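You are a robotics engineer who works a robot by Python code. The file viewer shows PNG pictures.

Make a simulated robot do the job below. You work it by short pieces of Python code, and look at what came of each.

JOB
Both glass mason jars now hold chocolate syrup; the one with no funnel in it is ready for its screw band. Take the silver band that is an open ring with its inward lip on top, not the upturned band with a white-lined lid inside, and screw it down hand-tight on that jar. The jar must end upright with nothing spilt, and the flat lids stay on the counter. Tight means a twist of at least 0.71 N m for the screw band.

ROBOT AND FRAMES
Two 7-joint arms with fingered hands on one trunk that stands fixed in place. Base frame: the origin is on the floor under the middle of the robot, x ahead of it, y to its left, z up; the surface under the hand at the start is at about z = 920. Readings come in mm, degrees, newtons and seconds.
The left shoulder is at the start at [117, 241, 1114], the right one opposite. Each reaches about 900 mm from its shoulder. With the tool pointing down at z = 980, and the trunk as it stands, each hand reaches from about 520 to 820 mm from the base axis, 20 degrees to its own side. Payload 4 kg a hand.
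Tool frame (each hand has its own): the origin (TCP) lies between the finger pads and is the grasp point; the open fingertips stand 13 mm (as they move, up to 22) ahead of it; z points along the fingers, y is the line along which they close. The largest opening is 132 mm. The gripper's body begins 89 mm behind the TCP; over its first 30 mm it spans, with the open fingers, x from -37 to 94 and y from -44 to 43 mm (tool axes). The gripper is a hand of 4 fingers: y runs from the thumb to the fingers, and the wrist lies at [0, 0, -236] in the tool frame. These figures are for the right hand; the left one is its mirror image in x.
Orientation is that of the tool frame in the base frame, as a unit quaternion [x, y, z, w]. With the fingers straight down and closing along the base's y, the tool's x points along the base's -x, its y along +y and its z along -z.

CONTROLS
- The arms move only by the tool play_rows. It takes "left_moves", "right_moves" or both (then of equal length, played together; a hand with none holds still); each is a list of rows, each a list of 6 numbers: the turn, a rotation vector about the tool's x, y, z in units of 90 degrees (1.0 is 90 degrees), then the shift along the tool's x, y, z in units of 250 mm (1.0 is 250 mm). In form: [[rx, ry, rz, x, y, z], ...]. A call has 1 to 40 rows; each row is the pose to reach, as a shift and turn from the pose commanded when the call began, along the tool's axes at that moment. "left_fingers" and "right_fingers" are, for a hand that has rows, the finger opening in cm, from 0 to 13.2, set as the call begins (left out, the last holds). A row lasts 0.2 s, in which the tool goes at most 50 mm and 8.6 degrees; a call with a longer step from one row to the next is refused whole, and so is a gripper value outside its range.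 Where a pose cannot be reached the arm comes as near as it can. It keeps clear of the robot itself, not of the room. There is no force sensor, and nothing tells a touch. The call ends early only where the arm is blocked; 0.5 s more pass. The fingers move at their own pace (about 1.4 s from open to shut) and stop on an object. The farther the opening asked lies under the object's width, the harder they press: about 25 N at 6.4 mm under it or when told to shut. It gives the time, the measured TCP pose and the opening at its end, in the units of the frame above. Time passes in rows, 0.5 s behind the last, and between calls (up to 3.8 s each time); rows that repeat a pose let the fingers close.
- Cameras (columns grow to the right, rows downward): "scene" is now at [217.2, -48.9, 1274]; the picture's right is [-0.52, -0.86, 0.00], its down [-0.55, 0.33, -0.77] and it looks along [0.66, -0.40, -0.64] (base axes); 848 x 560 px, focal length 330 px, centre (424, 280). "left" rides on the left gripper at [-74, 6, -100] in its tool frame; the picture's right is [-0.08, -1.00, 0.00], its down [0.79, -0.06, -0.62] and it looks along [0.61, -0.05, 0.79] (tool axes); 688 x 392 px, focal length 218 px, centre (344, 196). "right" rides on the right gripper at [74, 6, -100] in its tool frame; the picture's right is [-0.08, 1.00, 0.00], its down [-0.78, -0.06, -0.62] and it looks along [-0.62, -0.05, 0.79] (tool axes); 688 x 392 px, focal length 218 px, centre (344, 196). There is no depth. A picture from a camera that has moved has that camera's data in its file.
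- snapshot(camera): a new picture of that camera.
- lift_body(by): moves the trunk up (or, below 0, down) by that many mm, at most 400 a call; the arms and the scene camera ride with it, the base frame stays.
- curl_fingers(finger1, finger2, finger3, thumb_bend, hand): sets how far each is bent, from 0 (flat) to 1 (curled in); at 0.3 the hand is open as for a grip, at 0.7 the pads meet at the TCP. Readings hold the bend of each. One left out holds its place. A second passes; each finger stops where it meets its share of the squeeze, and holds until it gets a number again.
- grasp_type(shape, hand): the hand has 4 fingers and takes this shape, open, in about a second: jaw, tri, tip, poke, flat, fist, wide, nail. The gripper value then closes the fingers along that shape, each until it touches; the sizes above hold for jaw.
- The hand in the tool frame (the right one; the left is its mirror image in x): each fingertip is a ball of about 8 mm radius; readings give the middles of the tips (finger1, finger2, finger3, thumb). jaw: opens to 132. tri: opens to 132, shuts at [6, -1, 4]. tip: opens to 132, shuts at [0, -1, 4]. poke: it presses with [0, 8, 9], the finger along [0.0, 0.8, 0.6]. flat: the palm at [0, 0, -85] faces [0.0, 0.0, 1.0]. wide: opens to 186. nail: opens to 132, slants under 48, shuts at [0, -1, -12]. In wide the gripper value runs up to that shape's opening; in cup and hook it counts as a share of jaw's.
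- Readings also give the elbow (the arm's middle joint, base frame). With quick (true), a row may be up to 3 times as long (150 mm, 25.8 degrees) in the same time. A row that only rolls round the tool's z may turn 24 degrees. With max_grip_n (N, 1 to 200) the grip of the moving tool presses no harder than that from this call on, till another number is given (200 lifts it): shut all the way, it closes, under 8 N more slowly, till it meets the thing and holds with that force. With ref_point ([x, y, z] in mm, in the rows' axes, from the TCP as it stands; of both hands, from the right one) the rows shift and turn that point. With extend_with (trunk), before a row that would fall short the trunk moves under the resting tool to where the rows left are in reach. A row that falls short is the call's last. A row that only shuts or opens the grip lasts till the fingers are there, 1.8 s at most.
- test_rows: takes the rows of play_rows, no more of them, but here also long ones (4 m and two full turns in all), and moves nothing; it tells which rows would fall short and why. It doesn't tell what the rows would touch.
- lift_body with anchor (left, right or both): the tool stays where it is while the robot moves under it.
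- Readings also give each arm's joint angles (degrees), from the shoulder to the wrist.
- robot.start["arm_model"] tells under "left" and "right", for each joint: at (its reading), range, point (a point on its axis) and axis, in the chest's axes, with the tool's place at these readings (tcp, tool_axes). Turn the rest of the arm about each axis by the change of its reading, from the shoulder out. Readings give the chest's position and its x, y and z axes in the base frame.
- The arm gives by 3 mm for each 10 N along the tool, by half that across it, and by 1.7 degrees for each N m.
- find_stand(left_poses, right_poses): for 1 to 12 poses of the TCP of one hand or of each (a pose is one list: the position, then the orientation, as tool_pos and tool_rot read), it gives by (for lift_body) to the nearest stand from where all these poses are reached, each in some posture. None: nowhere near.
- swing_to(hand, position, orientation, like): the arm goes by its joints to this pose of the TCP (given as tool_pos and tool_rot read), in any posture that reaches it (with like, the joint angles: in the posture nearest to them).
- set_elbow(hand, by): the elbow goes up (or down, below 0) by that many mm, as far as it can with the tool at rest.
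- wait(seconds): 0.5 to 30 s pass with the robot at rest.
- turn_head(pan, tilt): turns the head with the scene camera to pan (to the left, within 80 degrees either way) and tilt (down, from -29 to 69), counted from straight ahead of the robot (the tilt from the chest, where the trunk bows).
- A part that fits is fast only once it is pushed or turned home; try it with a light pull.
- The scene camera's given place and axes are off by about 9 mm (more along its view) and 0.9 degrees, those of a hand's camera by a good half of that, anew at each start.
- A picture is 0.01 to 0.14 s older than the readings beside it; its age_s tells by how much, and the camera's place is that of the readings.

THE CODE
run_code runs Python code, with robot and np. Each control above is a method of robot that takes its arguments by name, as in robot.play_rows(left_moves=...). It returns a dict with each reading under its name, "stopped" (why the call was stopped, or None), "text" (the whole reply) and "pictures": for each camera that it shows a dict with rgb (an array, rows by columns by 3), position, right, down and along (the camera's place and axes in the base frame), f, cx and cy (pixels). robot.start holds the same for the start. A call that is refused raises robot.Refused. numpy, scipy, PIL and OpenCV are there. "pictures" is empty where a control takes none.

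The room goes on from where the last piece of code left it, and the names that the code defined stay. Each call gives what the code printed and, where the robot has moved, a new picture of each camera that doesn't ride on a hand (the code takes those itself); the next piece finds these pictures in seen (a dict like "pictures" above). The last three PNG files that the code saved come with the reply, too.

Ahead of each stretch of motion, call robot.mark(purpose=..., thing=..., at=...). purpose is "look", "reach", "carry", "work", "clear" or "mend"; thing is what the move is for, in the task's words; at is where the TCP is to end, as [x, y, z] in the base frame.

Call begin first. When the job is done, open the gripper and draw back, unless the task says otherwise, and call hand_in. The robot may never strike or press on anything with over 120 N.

Request:
begin()

```text
The code runs in /workdir/runs/start0.
time_s: 0.0
left_tool_pos: [456.3, -56.4, 1154.2]
left_tool_rot: [-0.001, 1.0, -0.001, -0.001]
left_opening: 131.9
left_shape: jaw
left_bend: [0.3, 0.3, 0.3, 0.3]
left_fingertips: [[-23.1, 74.4, 4.6], [0.0, 73.6, 5.4], [22.9, 74.2, 5.6], [-0.7, -76.5, 4.6]]
left_joint angles: [145.7, 6.0, 88.4, 84.4, 129.9, 96.3, -9.9]
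left_elbow: [380.5, 247.9, 1335.1]
right_tool_pos: [459.7, -432.1, 1190.5]
right_tool_rot: [0.0, 1.0, 0.0, 0.001]
right_opening: 132.1
right_shape: jaw
right_bend: [0.3, 0.3, 0.3, 0.3]
right_fingertips: [[23.2, 73.5, 5.2], [0.1, 74.0, 4.7], [-23.1, 74.6, 5.1], [-1.0, -74.8, 4.2]]
right_joint angles: [169.6, -15.9, -60.1, 92.3, 29.9, -88.0, -147.6]
right_elbow: [277.3, -171.1, 1411.7]
trunk travel left (down, up): [-130.0, 222.0]
chest position: [97.5, 0.4, 1118.2]
chest axes: [[0.9652, 0.0002, -0.2616], [-0.0002, 1.0, 0.0], [0.2616, 0.0001, 0.9652]]
head pan, tilt: [-31.1, 40.0]
at 0 s; pictures: scene
```

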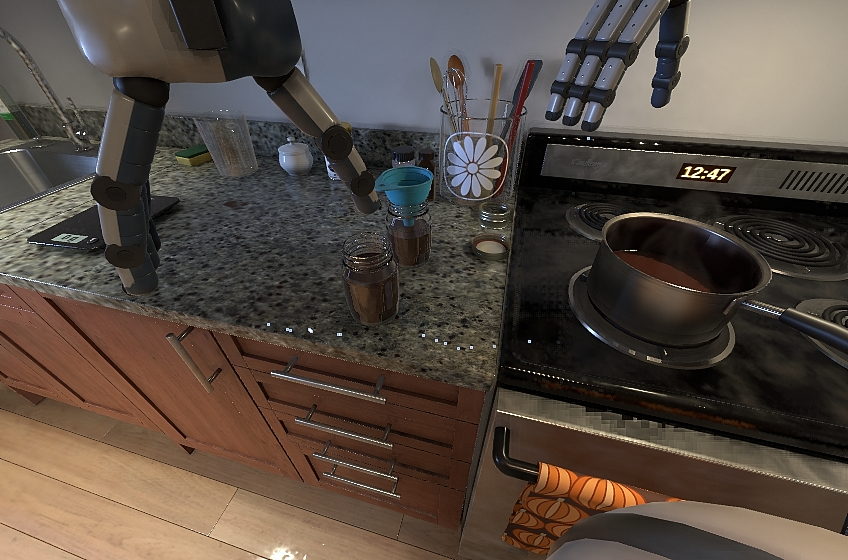

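```python
from PIL import Image
import json
print(robot.start.keys())
print(robot.start['arm_model'])
S=robot.start['pictures']['scene']
print({k:v for k,v in S.items() if k!='rgb'})
def save(p,name,box=None,s=1):
    im=Image.fromarray(np.asarray(p['rgb']).astype(np.uint8))
    if box: im=im.crop(box)
    if s!=1: im=im.resize((int(im.width*s),int(im.height*s)),Image.BICUBIC)
    im.save(name)
save(S,'a.png',(320,150,540,340),5)
L=robot.snapshot(camera='left')['pictures']['left']
R=robot.snapshot(camera='right')['pictures']['right']
save(L,'l.png',None,2);save(R,'r.png',None,2)
for p in (L,R): print({k:v for k,v in p.items() if k!='rgb'})
```

```text
dict_keys(['stopped', 'text', 'time_s', 'left_tool_pos', 'left_tool_rot', 'left_opening', 'left_shape', 'left_bend', 'left_fingertips', 'left_joint angles', 'left_elbow', 'right_tool_pos', 'right_tool_rot', 'right_opening', 'right_shape', 'right_bend', 'right_fingertips', 'right_joint angles', 'right_elbow', 'trunk travel left (down, up)', 'chest position', 'chest axes', 'head pan, tilt', 'pictures', 'arm_model'])
{'left': {'at': [145.68, 6.0, 88.4, 84.35, 129.94, 96.31, -9.89], 'range': [[-66.0, 170.0], [-23.0, 147.0], [-147.0, 147.0], [2.0, 144.0], [-164.0, 164.0], [-115.0, 115.0], [-172.0, 172.0]], 'point': [[20.0, 170.2, 0.0], [20.0, 241.2, 0.0], [77.7, 251.9, 84.6], [214.9, 246.8, 284.0], [245.5, 153.7, 324.0], [275.0, -57.2, 356.5], [289.4, -57.2, 303.5]], 'axis': [[0.0, -1.0, 0.0], [-0.8259, 0.0, 0.5638], [-0.5607, -0.1045, -0.8214], [0.8239, 0.0278, -0.566], [-0.1367, 0.979, -0.151], [0.9506, 0.1726, 0.2581], [-0.262, 0.0, 0.9651]], 'slides': [False, False, False, False, False, False, False], 'tcp': [336.9, -57.2, 128.4], 'tool_axes': [[-0.9651, -0.0007, -0.262], [-0.0007, 1.0, -0.0002], [0.262, 0.0, -0.9651]]}, 'right':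 {'at': [169.6, -15.93, -60.07, 92.27, 29.87, -87.97, -147.57], 'range': [[-66.0, 170.0], [-23.0, 147.0], [-147.0, 147.0], [2.0, 144.0], [-164.0, 164.0], [-115.0, 115.0], [-172.0, 172.0]], 'point': [[20.0, -170.2, 0.0], [20.0, -241.2, 0.0], [37.9, -212.9, 97.4], [95.8, -172.3, 329.0], [155.1, -250.5, 368.7], [268.5, -432.2, 391.6], [282.9, -432.2, 338.5]], 'axis': [[0.0, -1.0, 0.0], [0.9836, 0.0, -0.1806], [0.1736, 0.2745, 0.9458], [0.8276, 0.4798, -0.2912], [0.5264, -0.8435, 0.1064], [-0.8146, -0.5363, -0.2209], [0.2619, -0.0003, -0.9651]], 'slides': [False, False, False, False, False, False, False], 'tcp': [330.4, -432.3, 163.5], 'tool_axes': [[-0.9651, 0.0, -0.2619], [0.0001, 1.0, -0.0003], [0.2619, -0.0003, -0.9651]]}}
{'position': array([ 217.2,  -48.9, 1274. ]), 'right': array([-0.5166, -0.8562,  0.    ]), 'down': array([-0.5506,  0.3322, -0.7658]), 'along': array([ 0.6557, -0.3956, -0.6431]), 'f': 329.6, 'cx': 424.0, 'cy': 280.0, 'age_s': 0.025}
{'position': array([ 533.1,  -52.4, 1254.3]), 'right': array([ 7.900e-02, -9.969e-01,  6.000e-04]), 'down': array([-0.7853, -0.0618,  0.6161]), 'along': array([-0.6141, -0.0492, -0.7877]), 'f': 218.1, 'cx': 344.0, 'cy': 196.0, 'age_s': 0.033}
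{'position': array([ 386.2, -425.4, 1289.8]), 'right': array([ 7.76e-02,  9.97e-01, -1.00e-04]), 'down': array([ 0.7845, -0.0611,  0.6171]), 'along': array([ 0.6153, -0.048 , -0.7869]), 'f': 218.1, 'cx': 344.0, 'cy': 196.0, 'age_s': 0.045}
at 0 s; pictures: a.png, l.png, r.png
```

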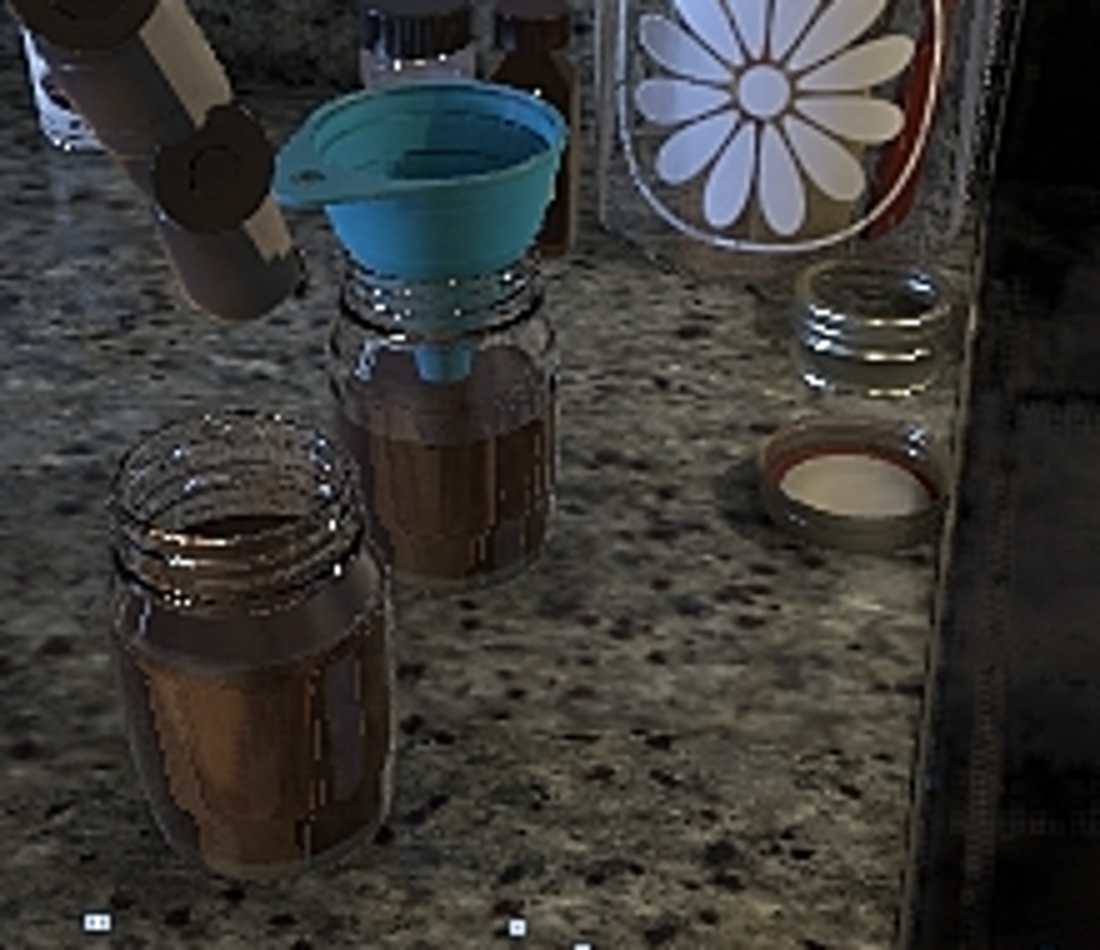

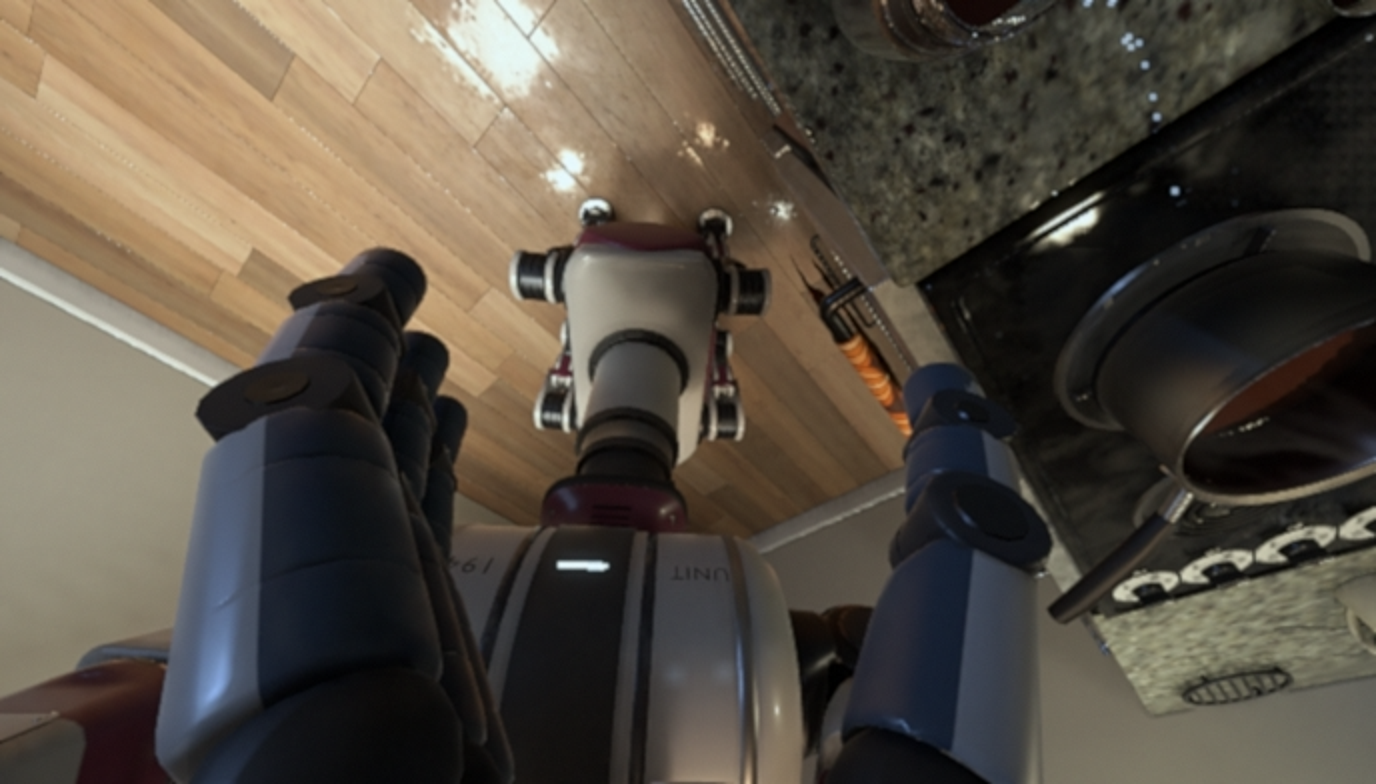

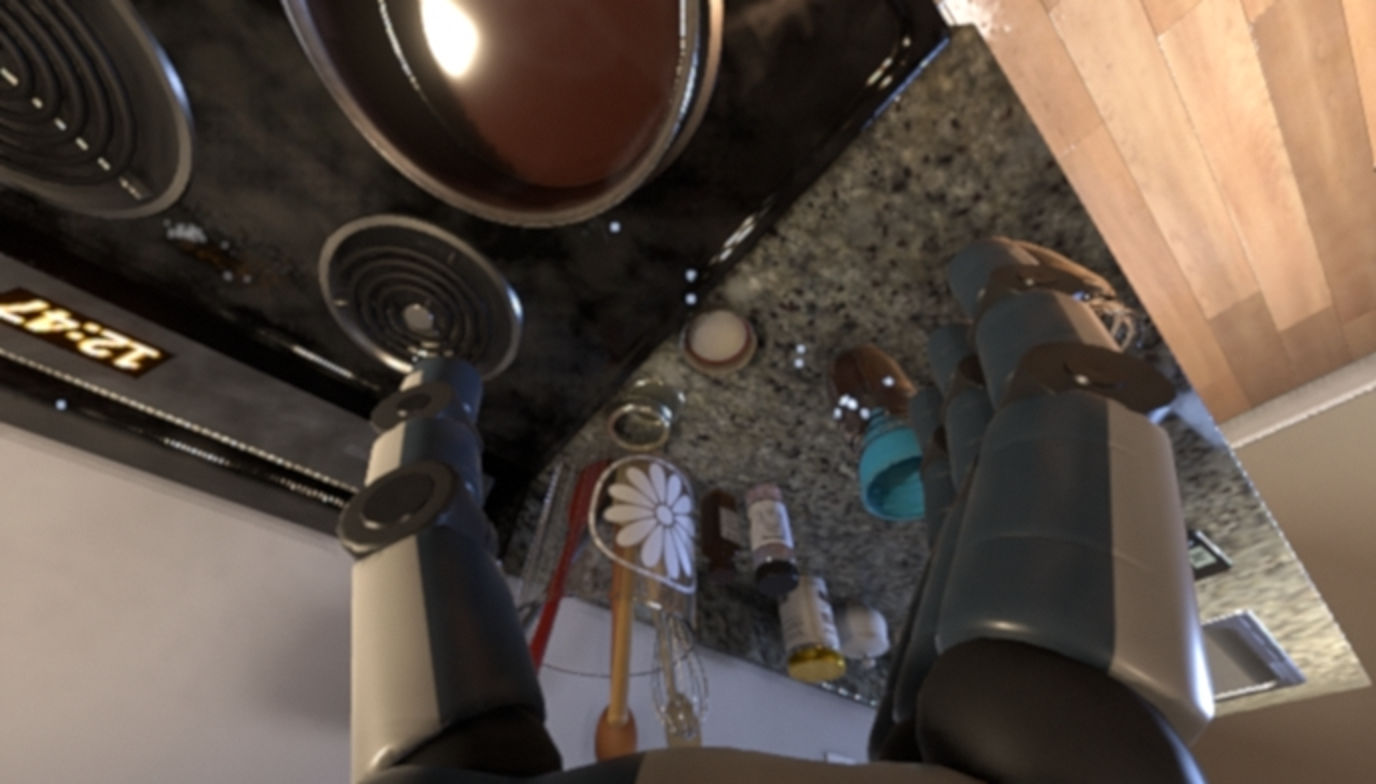

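```python
def save(p,name,box=None,s=1,g=1.0):
    a=np.asarray(p['rgb']).astype(float)/255
    a=(a**g*255).astype(np.uint8)
    im=Image.fromarray(a)
    if box: im=im.crop(box)
    if s!=1: im=im.resize((int(im.width*s),int(im.height*s)),Image.BICUBIC)
    im.save(name)
def ray(p,u,v):
    d=np.array(p['along'])+np.array(p['right'])*(u-p['cx'])/p['f']+np.array(p['down'])*(v-p['cy'])/p['f']
    return np.array(p['position'],float),d/np.linalg.norm(d)
def onz(p,u,v,z):
    o,d=ray(p,u,v); return o+d*(z-o[2])/d[2]
def proj(p,X):
    X=np.atleast_2d(X)-np.array(p['position'])
    z=X@np.array(p['along'])
    return np.c_[p['cx']+p['f']*(X@np.array(p['right']))/z,p['cy']+p['f']*(X@np.array(p['down']))/z]
def tri(*obs):
    A=np.zeros((3,3));b=np.zeros(3)
    for p,u,v in obs:
        o,d=ray(p,u,v);M=np.eye(3)-np.outer(d,d);A+=M;b+=M@o
    X=np.linalg.solve(A,b)
    return X,[np.linalg.norm(np.cross(X-ray(p,u,v)[0],ray(p,u,v)[1])) for p,u,v in obs]
save(S,'a.png',(455,185,525,270),12,0.6)
save(R,'r.png',(290,140,400,240),10,0.6)
save(S,'b.png',(330,220,410,335),9,0.6)
print(tri((S,490.5,247),(R,359.5,168)))
print(tri((S,494.5,208),(R,319.5,213)))
print(onz(S,490.5,247,922),onz(S,371,310,920),onz(S,409,255,920))
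```

```text
(array([ 594.44922397, -415.1598294 ,  930.33542423]), [np.float64(6.940221747627822), np.float64(6.940221747627822)])
(array([ 689.48779652, -503.77345729,  944.25652033]), [np.float64(7.071223581213776), np.float64(7.071223581213833)])
[ 594.16364389 -422.76217945  922.        ] [ 559.20726212 -161.97573754  920.        ] [ 653.47036259 -279.95148554  920.        ]
at 0 s; pictures: a.png, r.png, b.png
```

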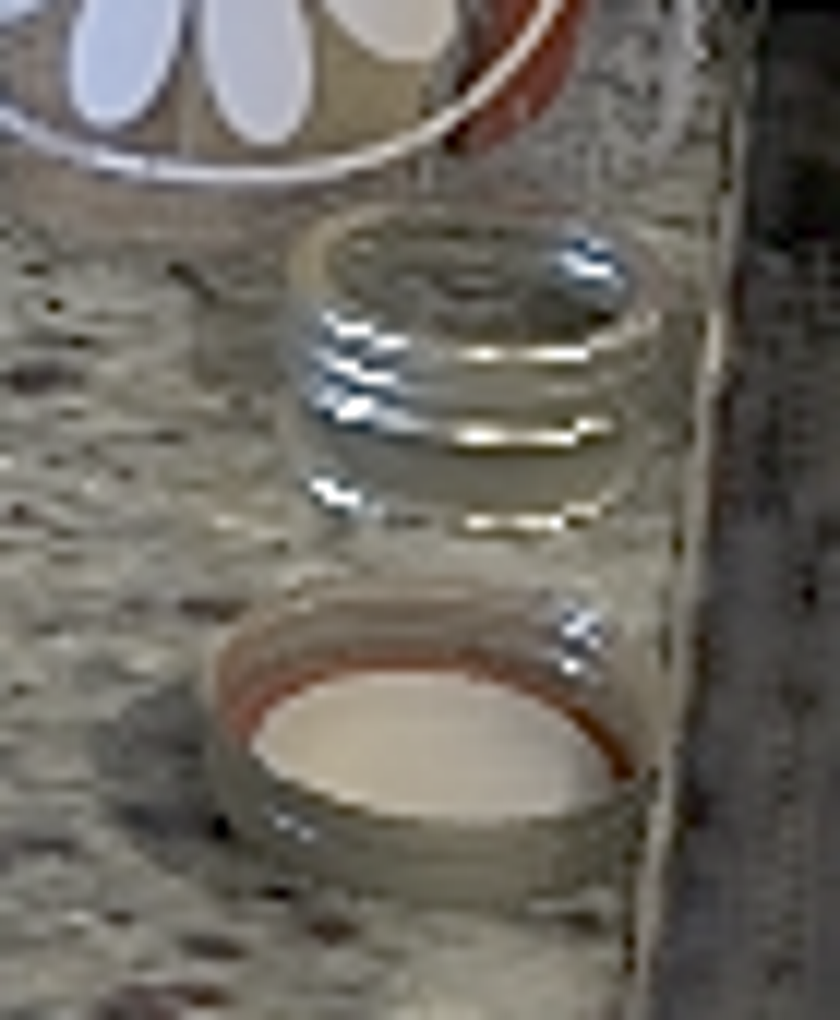

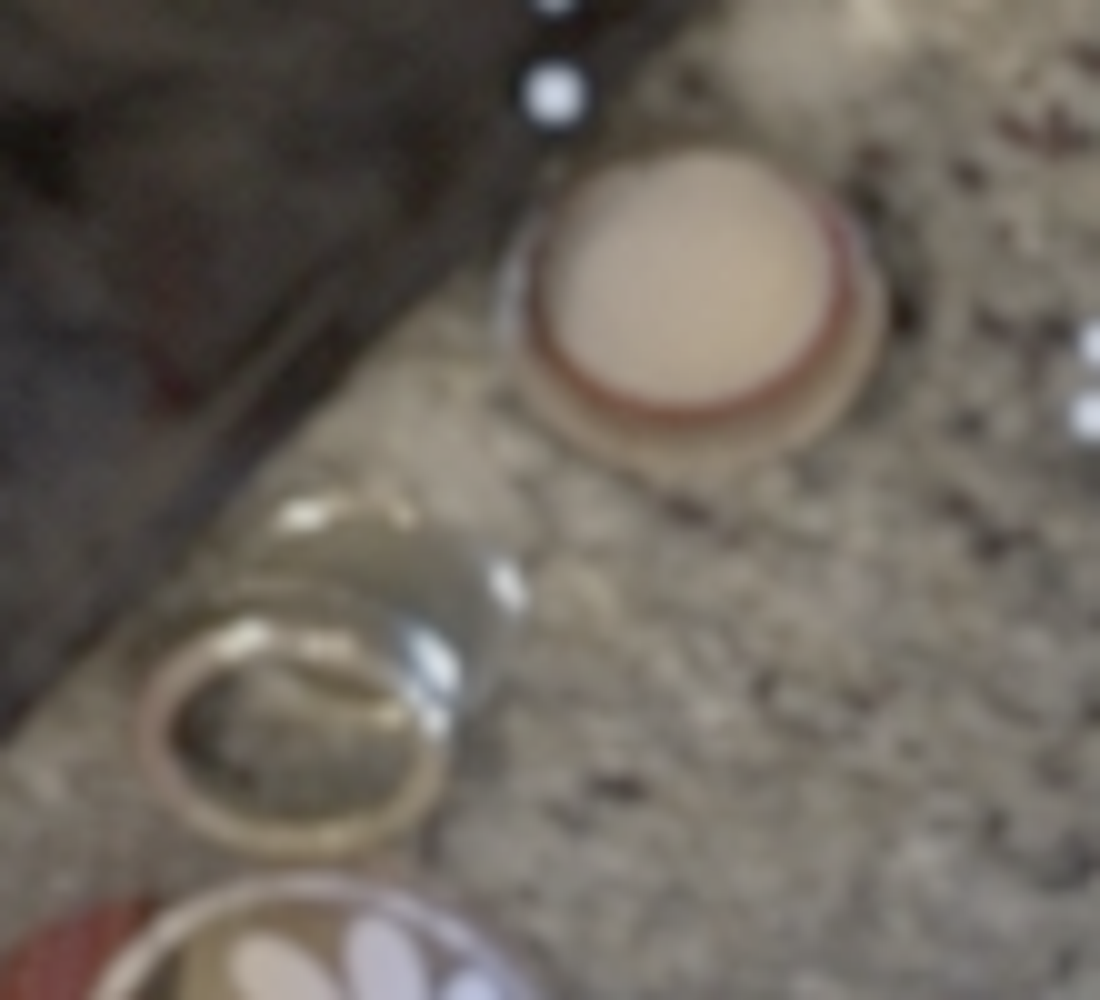

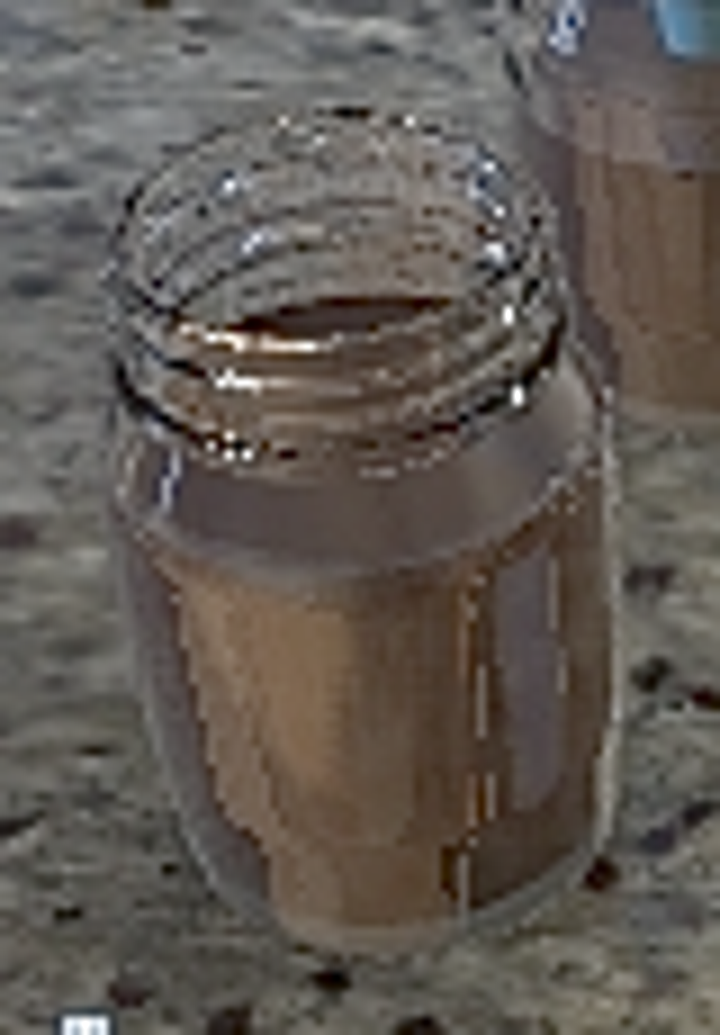

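```python
import cv2
def ortho(p,z,x0,x1,y0,y1,res=1.0,g=0.6,grid=50):
    xs=np.arange(x1,x0,-1/res);ys=np.arange(y1,y0,-1/res)
    Y,X=np.meshgrid(ys,xs)
    P=np.c_[X.ravel(),Y.ravel(),np.full(X.size,z)]
    uv=proj(p,P).astype(np.float32)
    a=((np.asarray(p['rgb']).astype(float)/255)**g*255).astype(np.uint8)
    im=cv2.remap(a,uv[:,0].reshape(X.shape)-0.5,uv[:,1].reshape(X.shape)-0.5,cv2.INTER_CUBIC)
    for x in np.arange(np.ceil(x0/grid)*grid,x1,grid):
        for y in np.arange(np.ceil(y0/grid)*grid,y1,grid):
            c=(int((y1-y)*res),int((x1-x)*res));cv2.drawMarker(im,c,(0,255,0),cv2.MARKER_CROSS,6,1)
        cv2.putText(im,str(int(x)),(2,int((x1-x)*res)),0,0.4,(255,255,0))
    for y in np.arange(np.ceil(y0/grid)*grid,y1,grid):
        cv2.putText(im,str(int(y)),(int((y1-y)*res)-12,12),0,0.4,(255,255,0))
    return im
Image.fromarray(ortho(S,920,300,1000,-750,150,1.3)).save('a.png')
Image.fromarray(ortho(R,920,300,1000,-750,150,1.3)).save('b.png')
Image.fromarray(np.hstack([ortho(S,920,540,800,-600,-360,2.8),ortho(R,920,540,800,-600,-360,2.8)])).save('c.png')
```

```text
at 0 s; pictures: a.png, b.png, c.png
```

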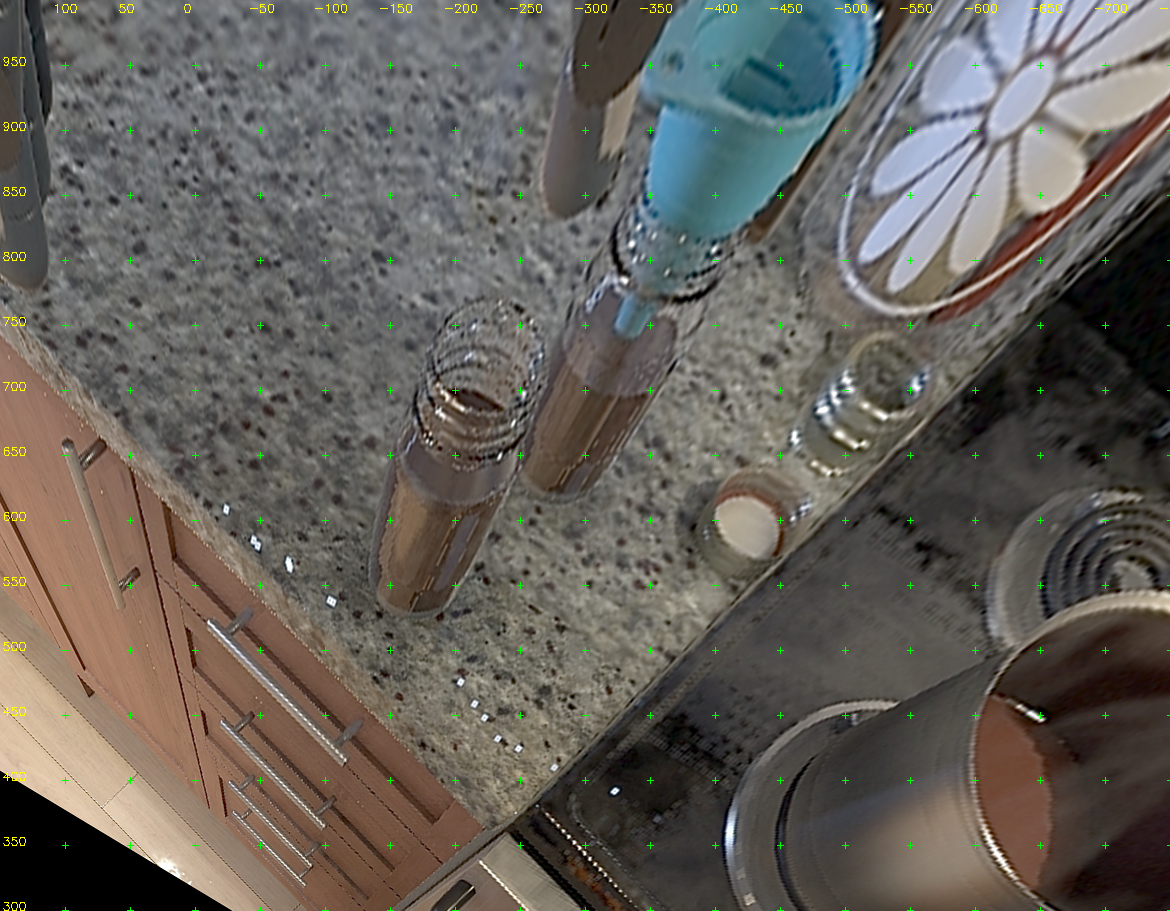

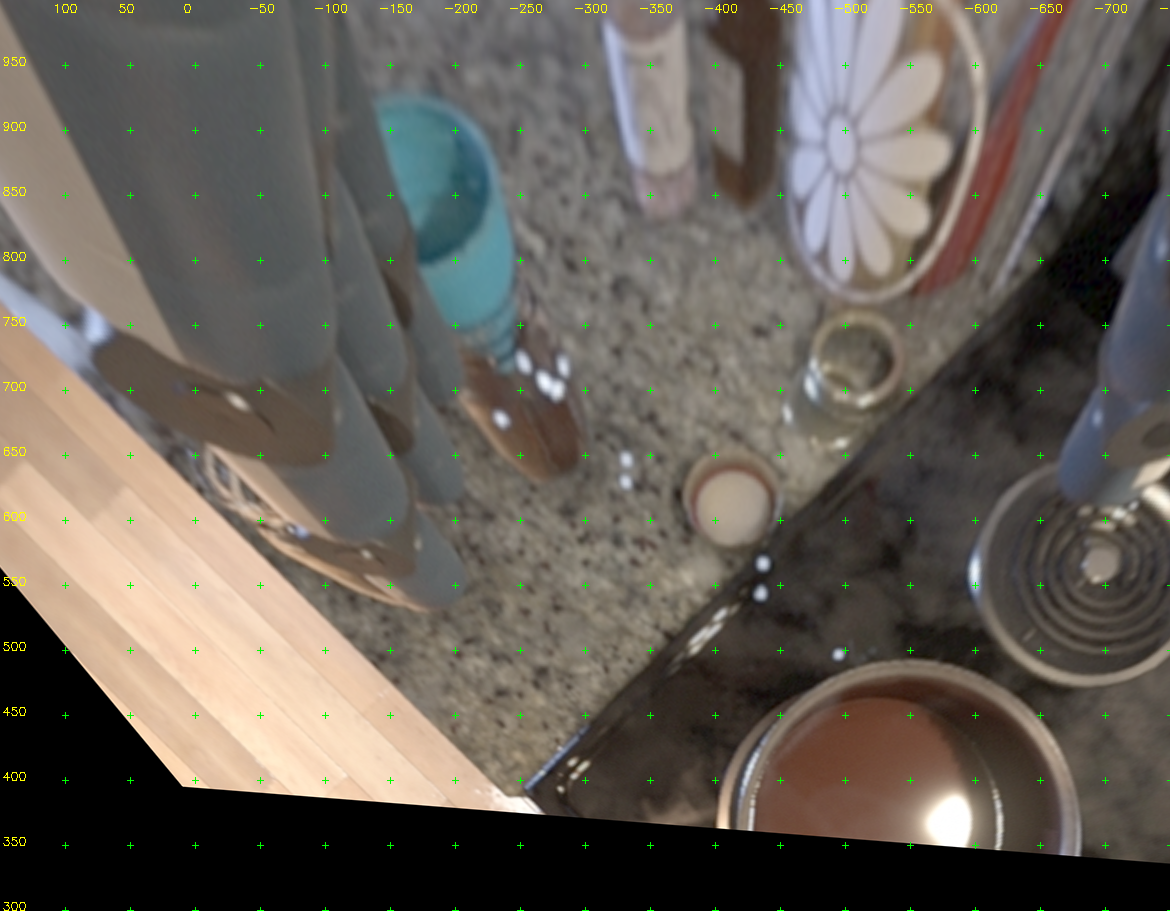

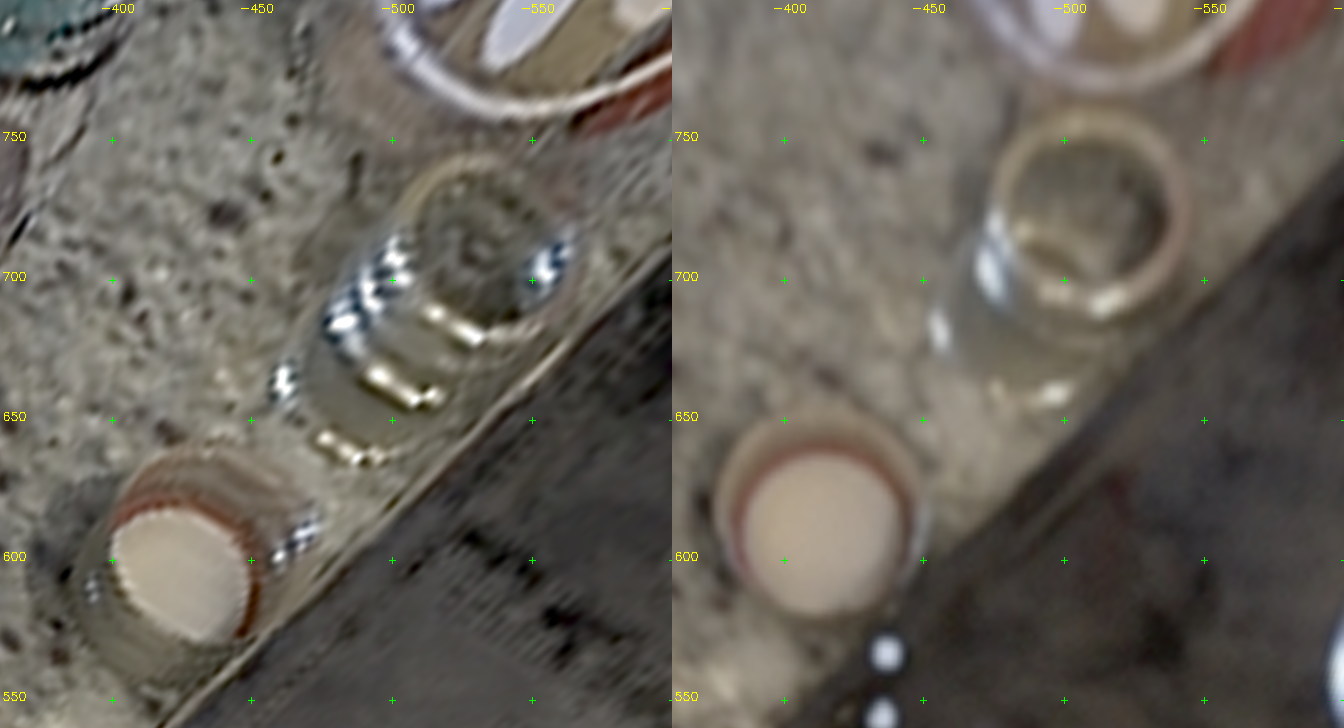

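```python
from scipy.spatial.transform import Rotation as Ro, Slerp
from scipy.optimize import least_squares
from PIL import ImageDraw
def circ(c,r,n=72,R_=None):
    t=np.linspace(0,2*np.pi,n+1);P=np.c_[r*np.cos(t),r*np.sin(t),0*t]
    if R_ is not None: P=P@R_.T
    return P+np.array(c)
def overlay(p,name,box,s,curves=(),pts=(),g=0.6):
    a=((np.asarray(p['rgb']).astype(float)/255)**g*255).astype(np.uint8)
    im=Image.fromarray(a).crop(box);im=im.resize((int(im.width*s),int(im.height*s)),Image.BICUBIC)
    d=ImageDraw.Draw(im);cols=['lime','red','cyan','yellow','magenta','orange']
    for i,C in enumerate(curves):
        uv=(proj(p,C)-np.array(box[:2]))*s
        for q in uv: d.ellipse([q[0]-1,q[1]-1,q[0]+1,q[1]+1],fill=cols[i%6])
    for P,r in pts:
        q=(proj(p,P)[0]-np.array(box[:2]))*s;z=(np.array(P)-p['position'])@p['along'];rr=r*p['f']/z*s
        d.ellipse([q[0]-rr,q[1]-rr,q[0]+rr,q[1]+rr],outline='lime')
    if name: im.save(name)
    return im
st=robot.start
def pose(r,h): return np.array(r[h+'_tool_pos'],float),Ro.from_quat(r[h+'_tool_rot']).as_matrix()
def tips(r,h):
    p,Rm=pose(r,h);return np.array(r[h+'_fingertips'])@Rm.T+p
jc=np.array([562,-168])
overlay(S,'a.png',(330,220,410,335),8,[circ([*jc,920],36),circ([*jc,1040],33),circ([*jc,1005],40),circ([*jc,935],40)])
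overlay(S,'b.png',(80,30,720,320),2.2,pts=[(t,8) for h in('left','right') for t in tips(st,h)])
i1=overlay(R,None,(150,100,600,260),3,pts=[(t,8) for t in tips(st,'right')])
i2=overlay(L,None,(100,100,550,260),3,pts=[(t,8) for t in tips(st,'left')])
Image.fromarray(np.vstack([np.array(i1),np.array(i2)])).save('c.png')
```

```text
at 0 s; pictures: a.png, b.png, c.png
```

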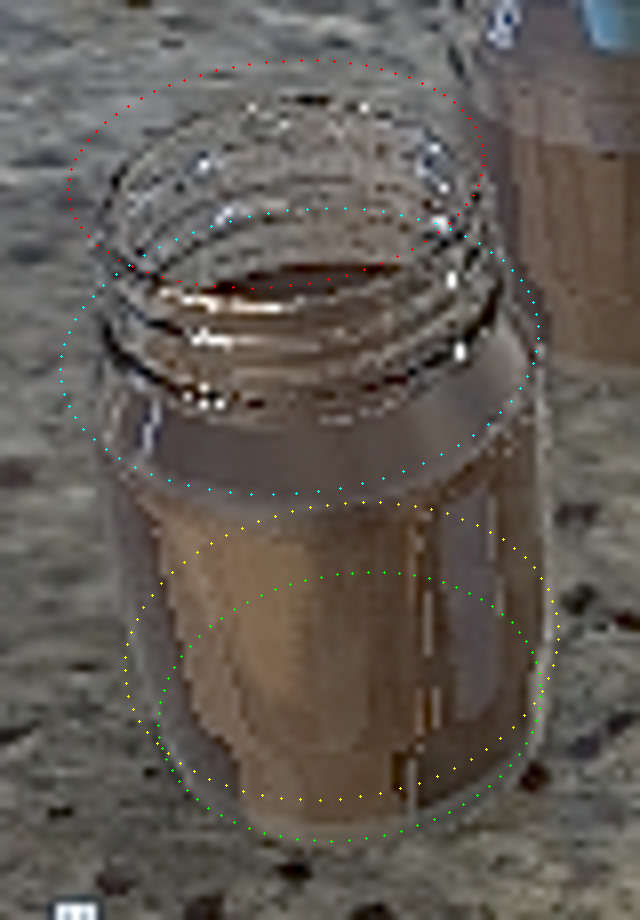

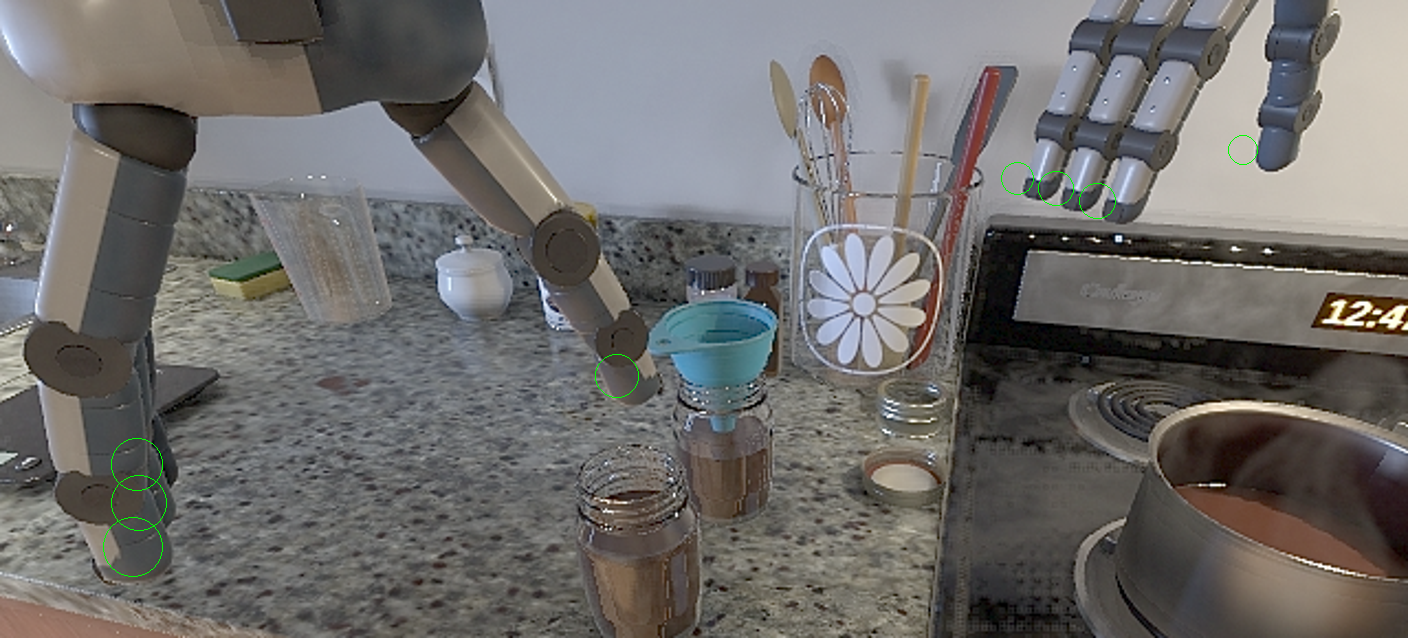

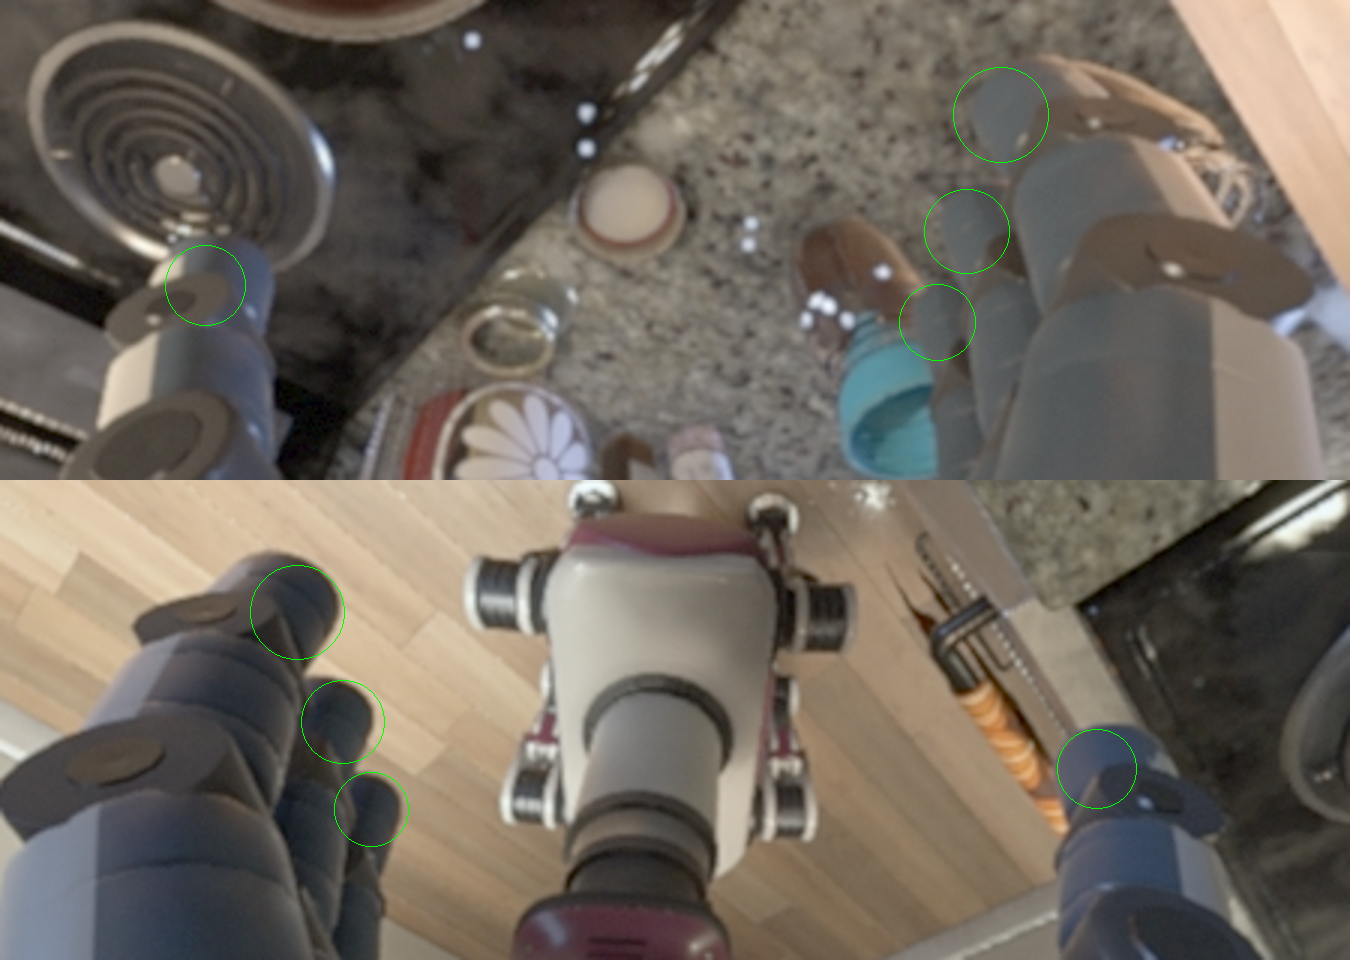

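```python
def gray(p): 
    a=np.asarray(p['rgb']).astype(np.float32)/255
    return (a.mean(2)**0.6).astype(np.float32)
def orthog(p,z,cx,cy,half,res=1.0):
    xs=cx+half-np.arange(int(2*half*res)+1)/res;ys=cy+half-np.arange(int(2*half*res)+1)/res
    Y,X=np.meshgrid(ys,xs)
    uv=proj(p,np.c_[X.ravel(),Y.ravel(),np.full(X.size,z)]).astype(np.float32)
    if '_g' not in p: p['_g']=gray(p)
    im=cv2.remap(p['_g'],uv[:,0].reshape(X.shape)-0.5,uv[:,1].reshape(X.shape)-0.5,cv2.INTER_CUBIC)
    H,W=p['_g'].shape
    ok=(uv[:,0].min()>0)and(uv[:,0].max()<W)and(uv[:,1].min()>0)and(uv[:,1].max()<H)
    return im,ok
def match(p,q,cx,cy,z=920,half=22,srch=28,res=1.0,b=1.6):
    a,ok=orthog(p,z,cx,cy,half,res);c,ok2=orthog(q,z,cx,cy,half+srch,res)
    if not ok: return None
    f=lambda i:cv2.GaussianBlur(i,(0,0),b*res)-cv2.GaussianBlur(i,(0,0),8*res)
    m=cv2.matchTemplate(f(c),f(a),cv2.TM_CCOEFF_NORMED)
    i,j=np.unravel_index(m.argmax(),m.shape)
    if i in(0,m.shape[0]-1) or j in (0,m.shape[1]-1): return None
    di=0.5*(m[i-1,j]-m[i+1,j])/(m[i-1,j]-2*m[i,j]+m[i+1,j]);dj=0.5*(m[i,j-1]-m[i,j+1])/(m[i,j-1]-2*m[i,j]+m[i,j+1])
    return m[i,j],srch-(i+di)/res,srch-(j+dj)/res
MSR=[];MSL=[]
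for x in range(400,800,25):
    for y in range(-450,-100,25):
        for q,M,n in((R,MSR,'R'),(L,MSL,'L')):
            m=match(S,q,x,y)
            if m and m[0]>0.62:
                print(n,x,y,np.round(m,2));M.append((x,y,m[1],m[2]))
overlay(S,'a.png',(535,70,695,145),8,pts=[(t,8) for t in tips(st,'right')])
overlay(S,'b.png',(100,150,400,310),4.5,pts=[(t,8) for t in tips(st,'left')])
```

```text
L 400 -450 [0.66 6.3  1.93]
L 400 -425 [ 0.63 19.78  4.94]
R 400 -400 [ 0.69 14.55  7.85]
L 400 -400 [ 0.68 27.07  1.85]
L 400 -275 [ 0.77 22.51  3.56]
L 400 -250 [ 0.78 22.02  3.2 ]
L 400 -150 [ 0.64 23.58 -5.79]
L 425 -450 [ 0.62 21.34  3.35]
L 425 -300 [ 0.75 23.82  3.22]
R 425 -275 [ 0.64 14.19 -0.22]
L 425 -275 [ 0.77 21.64  2.8 ]
R 425 -250 [ 0.69 14.54  2.24]
L 425 -250 [ 0.65 21.67  3.74]
L 425 -225 [ 0.67 21.13  3.34]
L 450 -450 [ 0.66 23.14  1.34]
R 450 -325 [ 0.65 17.8   3.13]
L 450 -325 [ 0.67 23.55  2.67]
R 450 -300 [ 0.84 15.8   2.3 ]
L 450 -300 [ 0.66 22.83  3.27]
R 450 -275 [ 0.88 15.02  1.64]
L 450 -275 [ 0.84 21.65  2.72]
R 450 -250 [ 0.82 14.4   1.88]
L 450 -250 [ 0.85 21.23  3.  ]
L 450 -225 [ 0.63 21.05  3.48]
L 450 -200 [ 0.65 20.25  3.18]
R 475 -350 [ 0.71 17.84  3.33]
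R 475 -325 [ 0.76 16.52  2.23]
L 475 -325 [ 0.68 22.46  2.85]
R 475 -300 [ 0.89 15.8   2.04]
L 475 -300 [ 0.86 22.23  3.03]
R 475 -275 [ 0.92 15.03  1.89]
L 475 -275 [ 0.91 21.62  2.81]
R 475 -250 [ 0.92 14.46  1.74]
L 475 -250 [ 0.94 21.31  2.72]
R 475 -225 [ 0.77 13.81  2.01]
L 475 -225 [ 0.8  20.98  2.83]
R 475 -200 [ 0.69 13.33  1.94]
L 475 -200 [ 0.72 20.7   2.85]
R 475 -175 [ 0.66 12.63  2.34]
L 475 -175 [ 0.88 20.51  3.03]
R 500 -400 [ 0.67 -7.08 -3.87]
L 500 -400 [ 0.7  26.28  4.25]
L 500 -375 [ 0.63 23.5   4.37]
R 500 -350 [ 0.84 16.7   2.49]
R 500 -325 [ 0.87 16.67  2.68]
L 500 -325 [ 0.88 22.66  3.37]
R 500 -300 [ 0.91 15.86  2.36]
L 500 -300 [ 0.93 22.39  2.86]
R 500 -275 [ 0.91 15.52  2.9 ]
L 500 -275 [ 0.94 22.14  3.22]
R 500 -250 [ 0.91 15.15  2.71]
L 500 -250 [ 0.94 21.88  3.22]
R 500 -225 [ 0.9  14.22  2.54]
L 500 -225 [ 0.94 21.23  3.11]
R 500 -200 [ 0.85 13.76  2.46]
L 500 -200 [ 0.87 20.9   3.11]
L 500 -175 [ 0.69 20.46  2.94]
L 500 -150 [ 0.83 20.49  3.1 ]
L 500 -125 [ 0.68 20.57  3.02]
L 525 -400 [ 0.67 25.    4.35]
R 525 -375 [ 0.81 18.17  2.81]
L 525 -375 [ 0.75 23.91  3.1 ]
R 525 -350 [ 0.88 17.39  2.7 ]
L 525 -350 [ 0.69 23.53  2.75]
R 525 -325 [ 0.93 16.72  2.99]
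L 525 -325 [ 0.71 23.21  2.16]
R 525 -300 [ 0.93 16.05  2.71]
L 525 -300 [ 0.84 22.73  3.31]
R 525 -275 [ 0.92 15.42  2.93]
L 525 -275 [ 0.9  22.1   3.25]
R 525 -250 [ 0.92 14.89  3.02]
R 525 -225 [ 0.84 14.43  2.91]
R 550 -400 [ 0.73 18.2   3.01]
R 550 -375 [ 0.82 17.68  3.32]
R 550 -350 [ 0.9  17.54  3.49]
R 550 -325 [ 0.94 16.95  3.22]
R 550 -300 [ 0.92 16.26  3.18]
R 550 -275 [ 0.9  15.87  3.62]
R 550 -250 [ 0.89 15.51  3.77]
R 550 -225 [ 0.78 14.94  3.09]
R 575 -375 [ 0.64 17.82  3.14]
R 575 -350 [ 0.92 17.67  3.47]
R 575 -325 [ 0.93 17.24  3.34]
R 575 -300 [ 0.91 16.72  3.69]
R 575 -275 [ 0.85 16.25  3.73]
R 575 -250 [ 0.93 15.78  3.96]
R 575 -225 [ 0.66 15.37  3.67]
R 600 -450 [ 0.77 19.95  9.7 ]
R 600 -425 [ 0.74 18.41  7.25]
R 600 -300 [ 0.82 16.84  4.  ]
R 600 -275 [ 0.78 16.42  3.94]
R 600 -250 [ 0.79 15.94  4.14]
L 600 -225 [ 1.   26.93  7.7 ]
L 600 -200 [ 1.   26.    2.94]
L 600 -175 [ 0.82 22.99 12.88]
L 600 -150 [ 1.   19.95 24.76]
L 600 -125 [ 1.   17.91 22.73]
R 625 -450 [ 0.68 19.1   8.6 ]
L 625 -450 [ 0.86 17.03 -6.07]
R 625 -425 [ 0.85 18.22  6.38]
L 625 -425 [ 1.   17.    9.57]
R 625 -400 [ 0.63 18.97  3.62]
R 625 -375 [ 0.63 18.78  4.14]
L 625 -375 [ 0.94 13.97  3.64]
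L 625 -325 [ 1.    8.95 25.69]
L 625 -300 [ 1.    8.   14.69]
L 625 -275 [ 1.    5.99 12.75]
L 625 -250 [ 1.    3.95 17.76]
R 650 -450 [ 0.79 19.73  5.83]
R 650 -425 [ 0.73 19.51  4.42]
R 650 -400 [ 0.74 20.11  4.63]
R 650 -375 [ 0.88 19.48  4.58]
R 650 -350 [ 0.69 19.56  5.11]
R 675 -450 [ 0.81 19.99  5.92]
R 675 -425 [ 0.86 20.6   4.69]
R 675 -400 [ 0.86 20.49  5.02]
R 675 -375 [ 0.87 19.7   4.74]
R 700 -450 [ 0.78 22.3   5.46]
R 700 -425 [ 0.9  21.38  4.76]
R 700 -400 [ 0.85 20.52  5.15]
R 700 -375 [ 0.68 19.96  4.7 ]
R 725 -450 [ 0.87 22.43  5.51]
R 725 -425 [ 0.91 21.83  5.49]
R 725 -400 [ 0.72 21.12  5.01]
R 750 -450 [ 0.79 22.72  5.75]
R 750 -425 [ 0.69 22.52  5.78]
R 775 -450 [ 0.7  23.21  6.12]
R 775 -425 [ 0.7  23.14  6.23]
at 0 s; pictures: a.png, b.png
```

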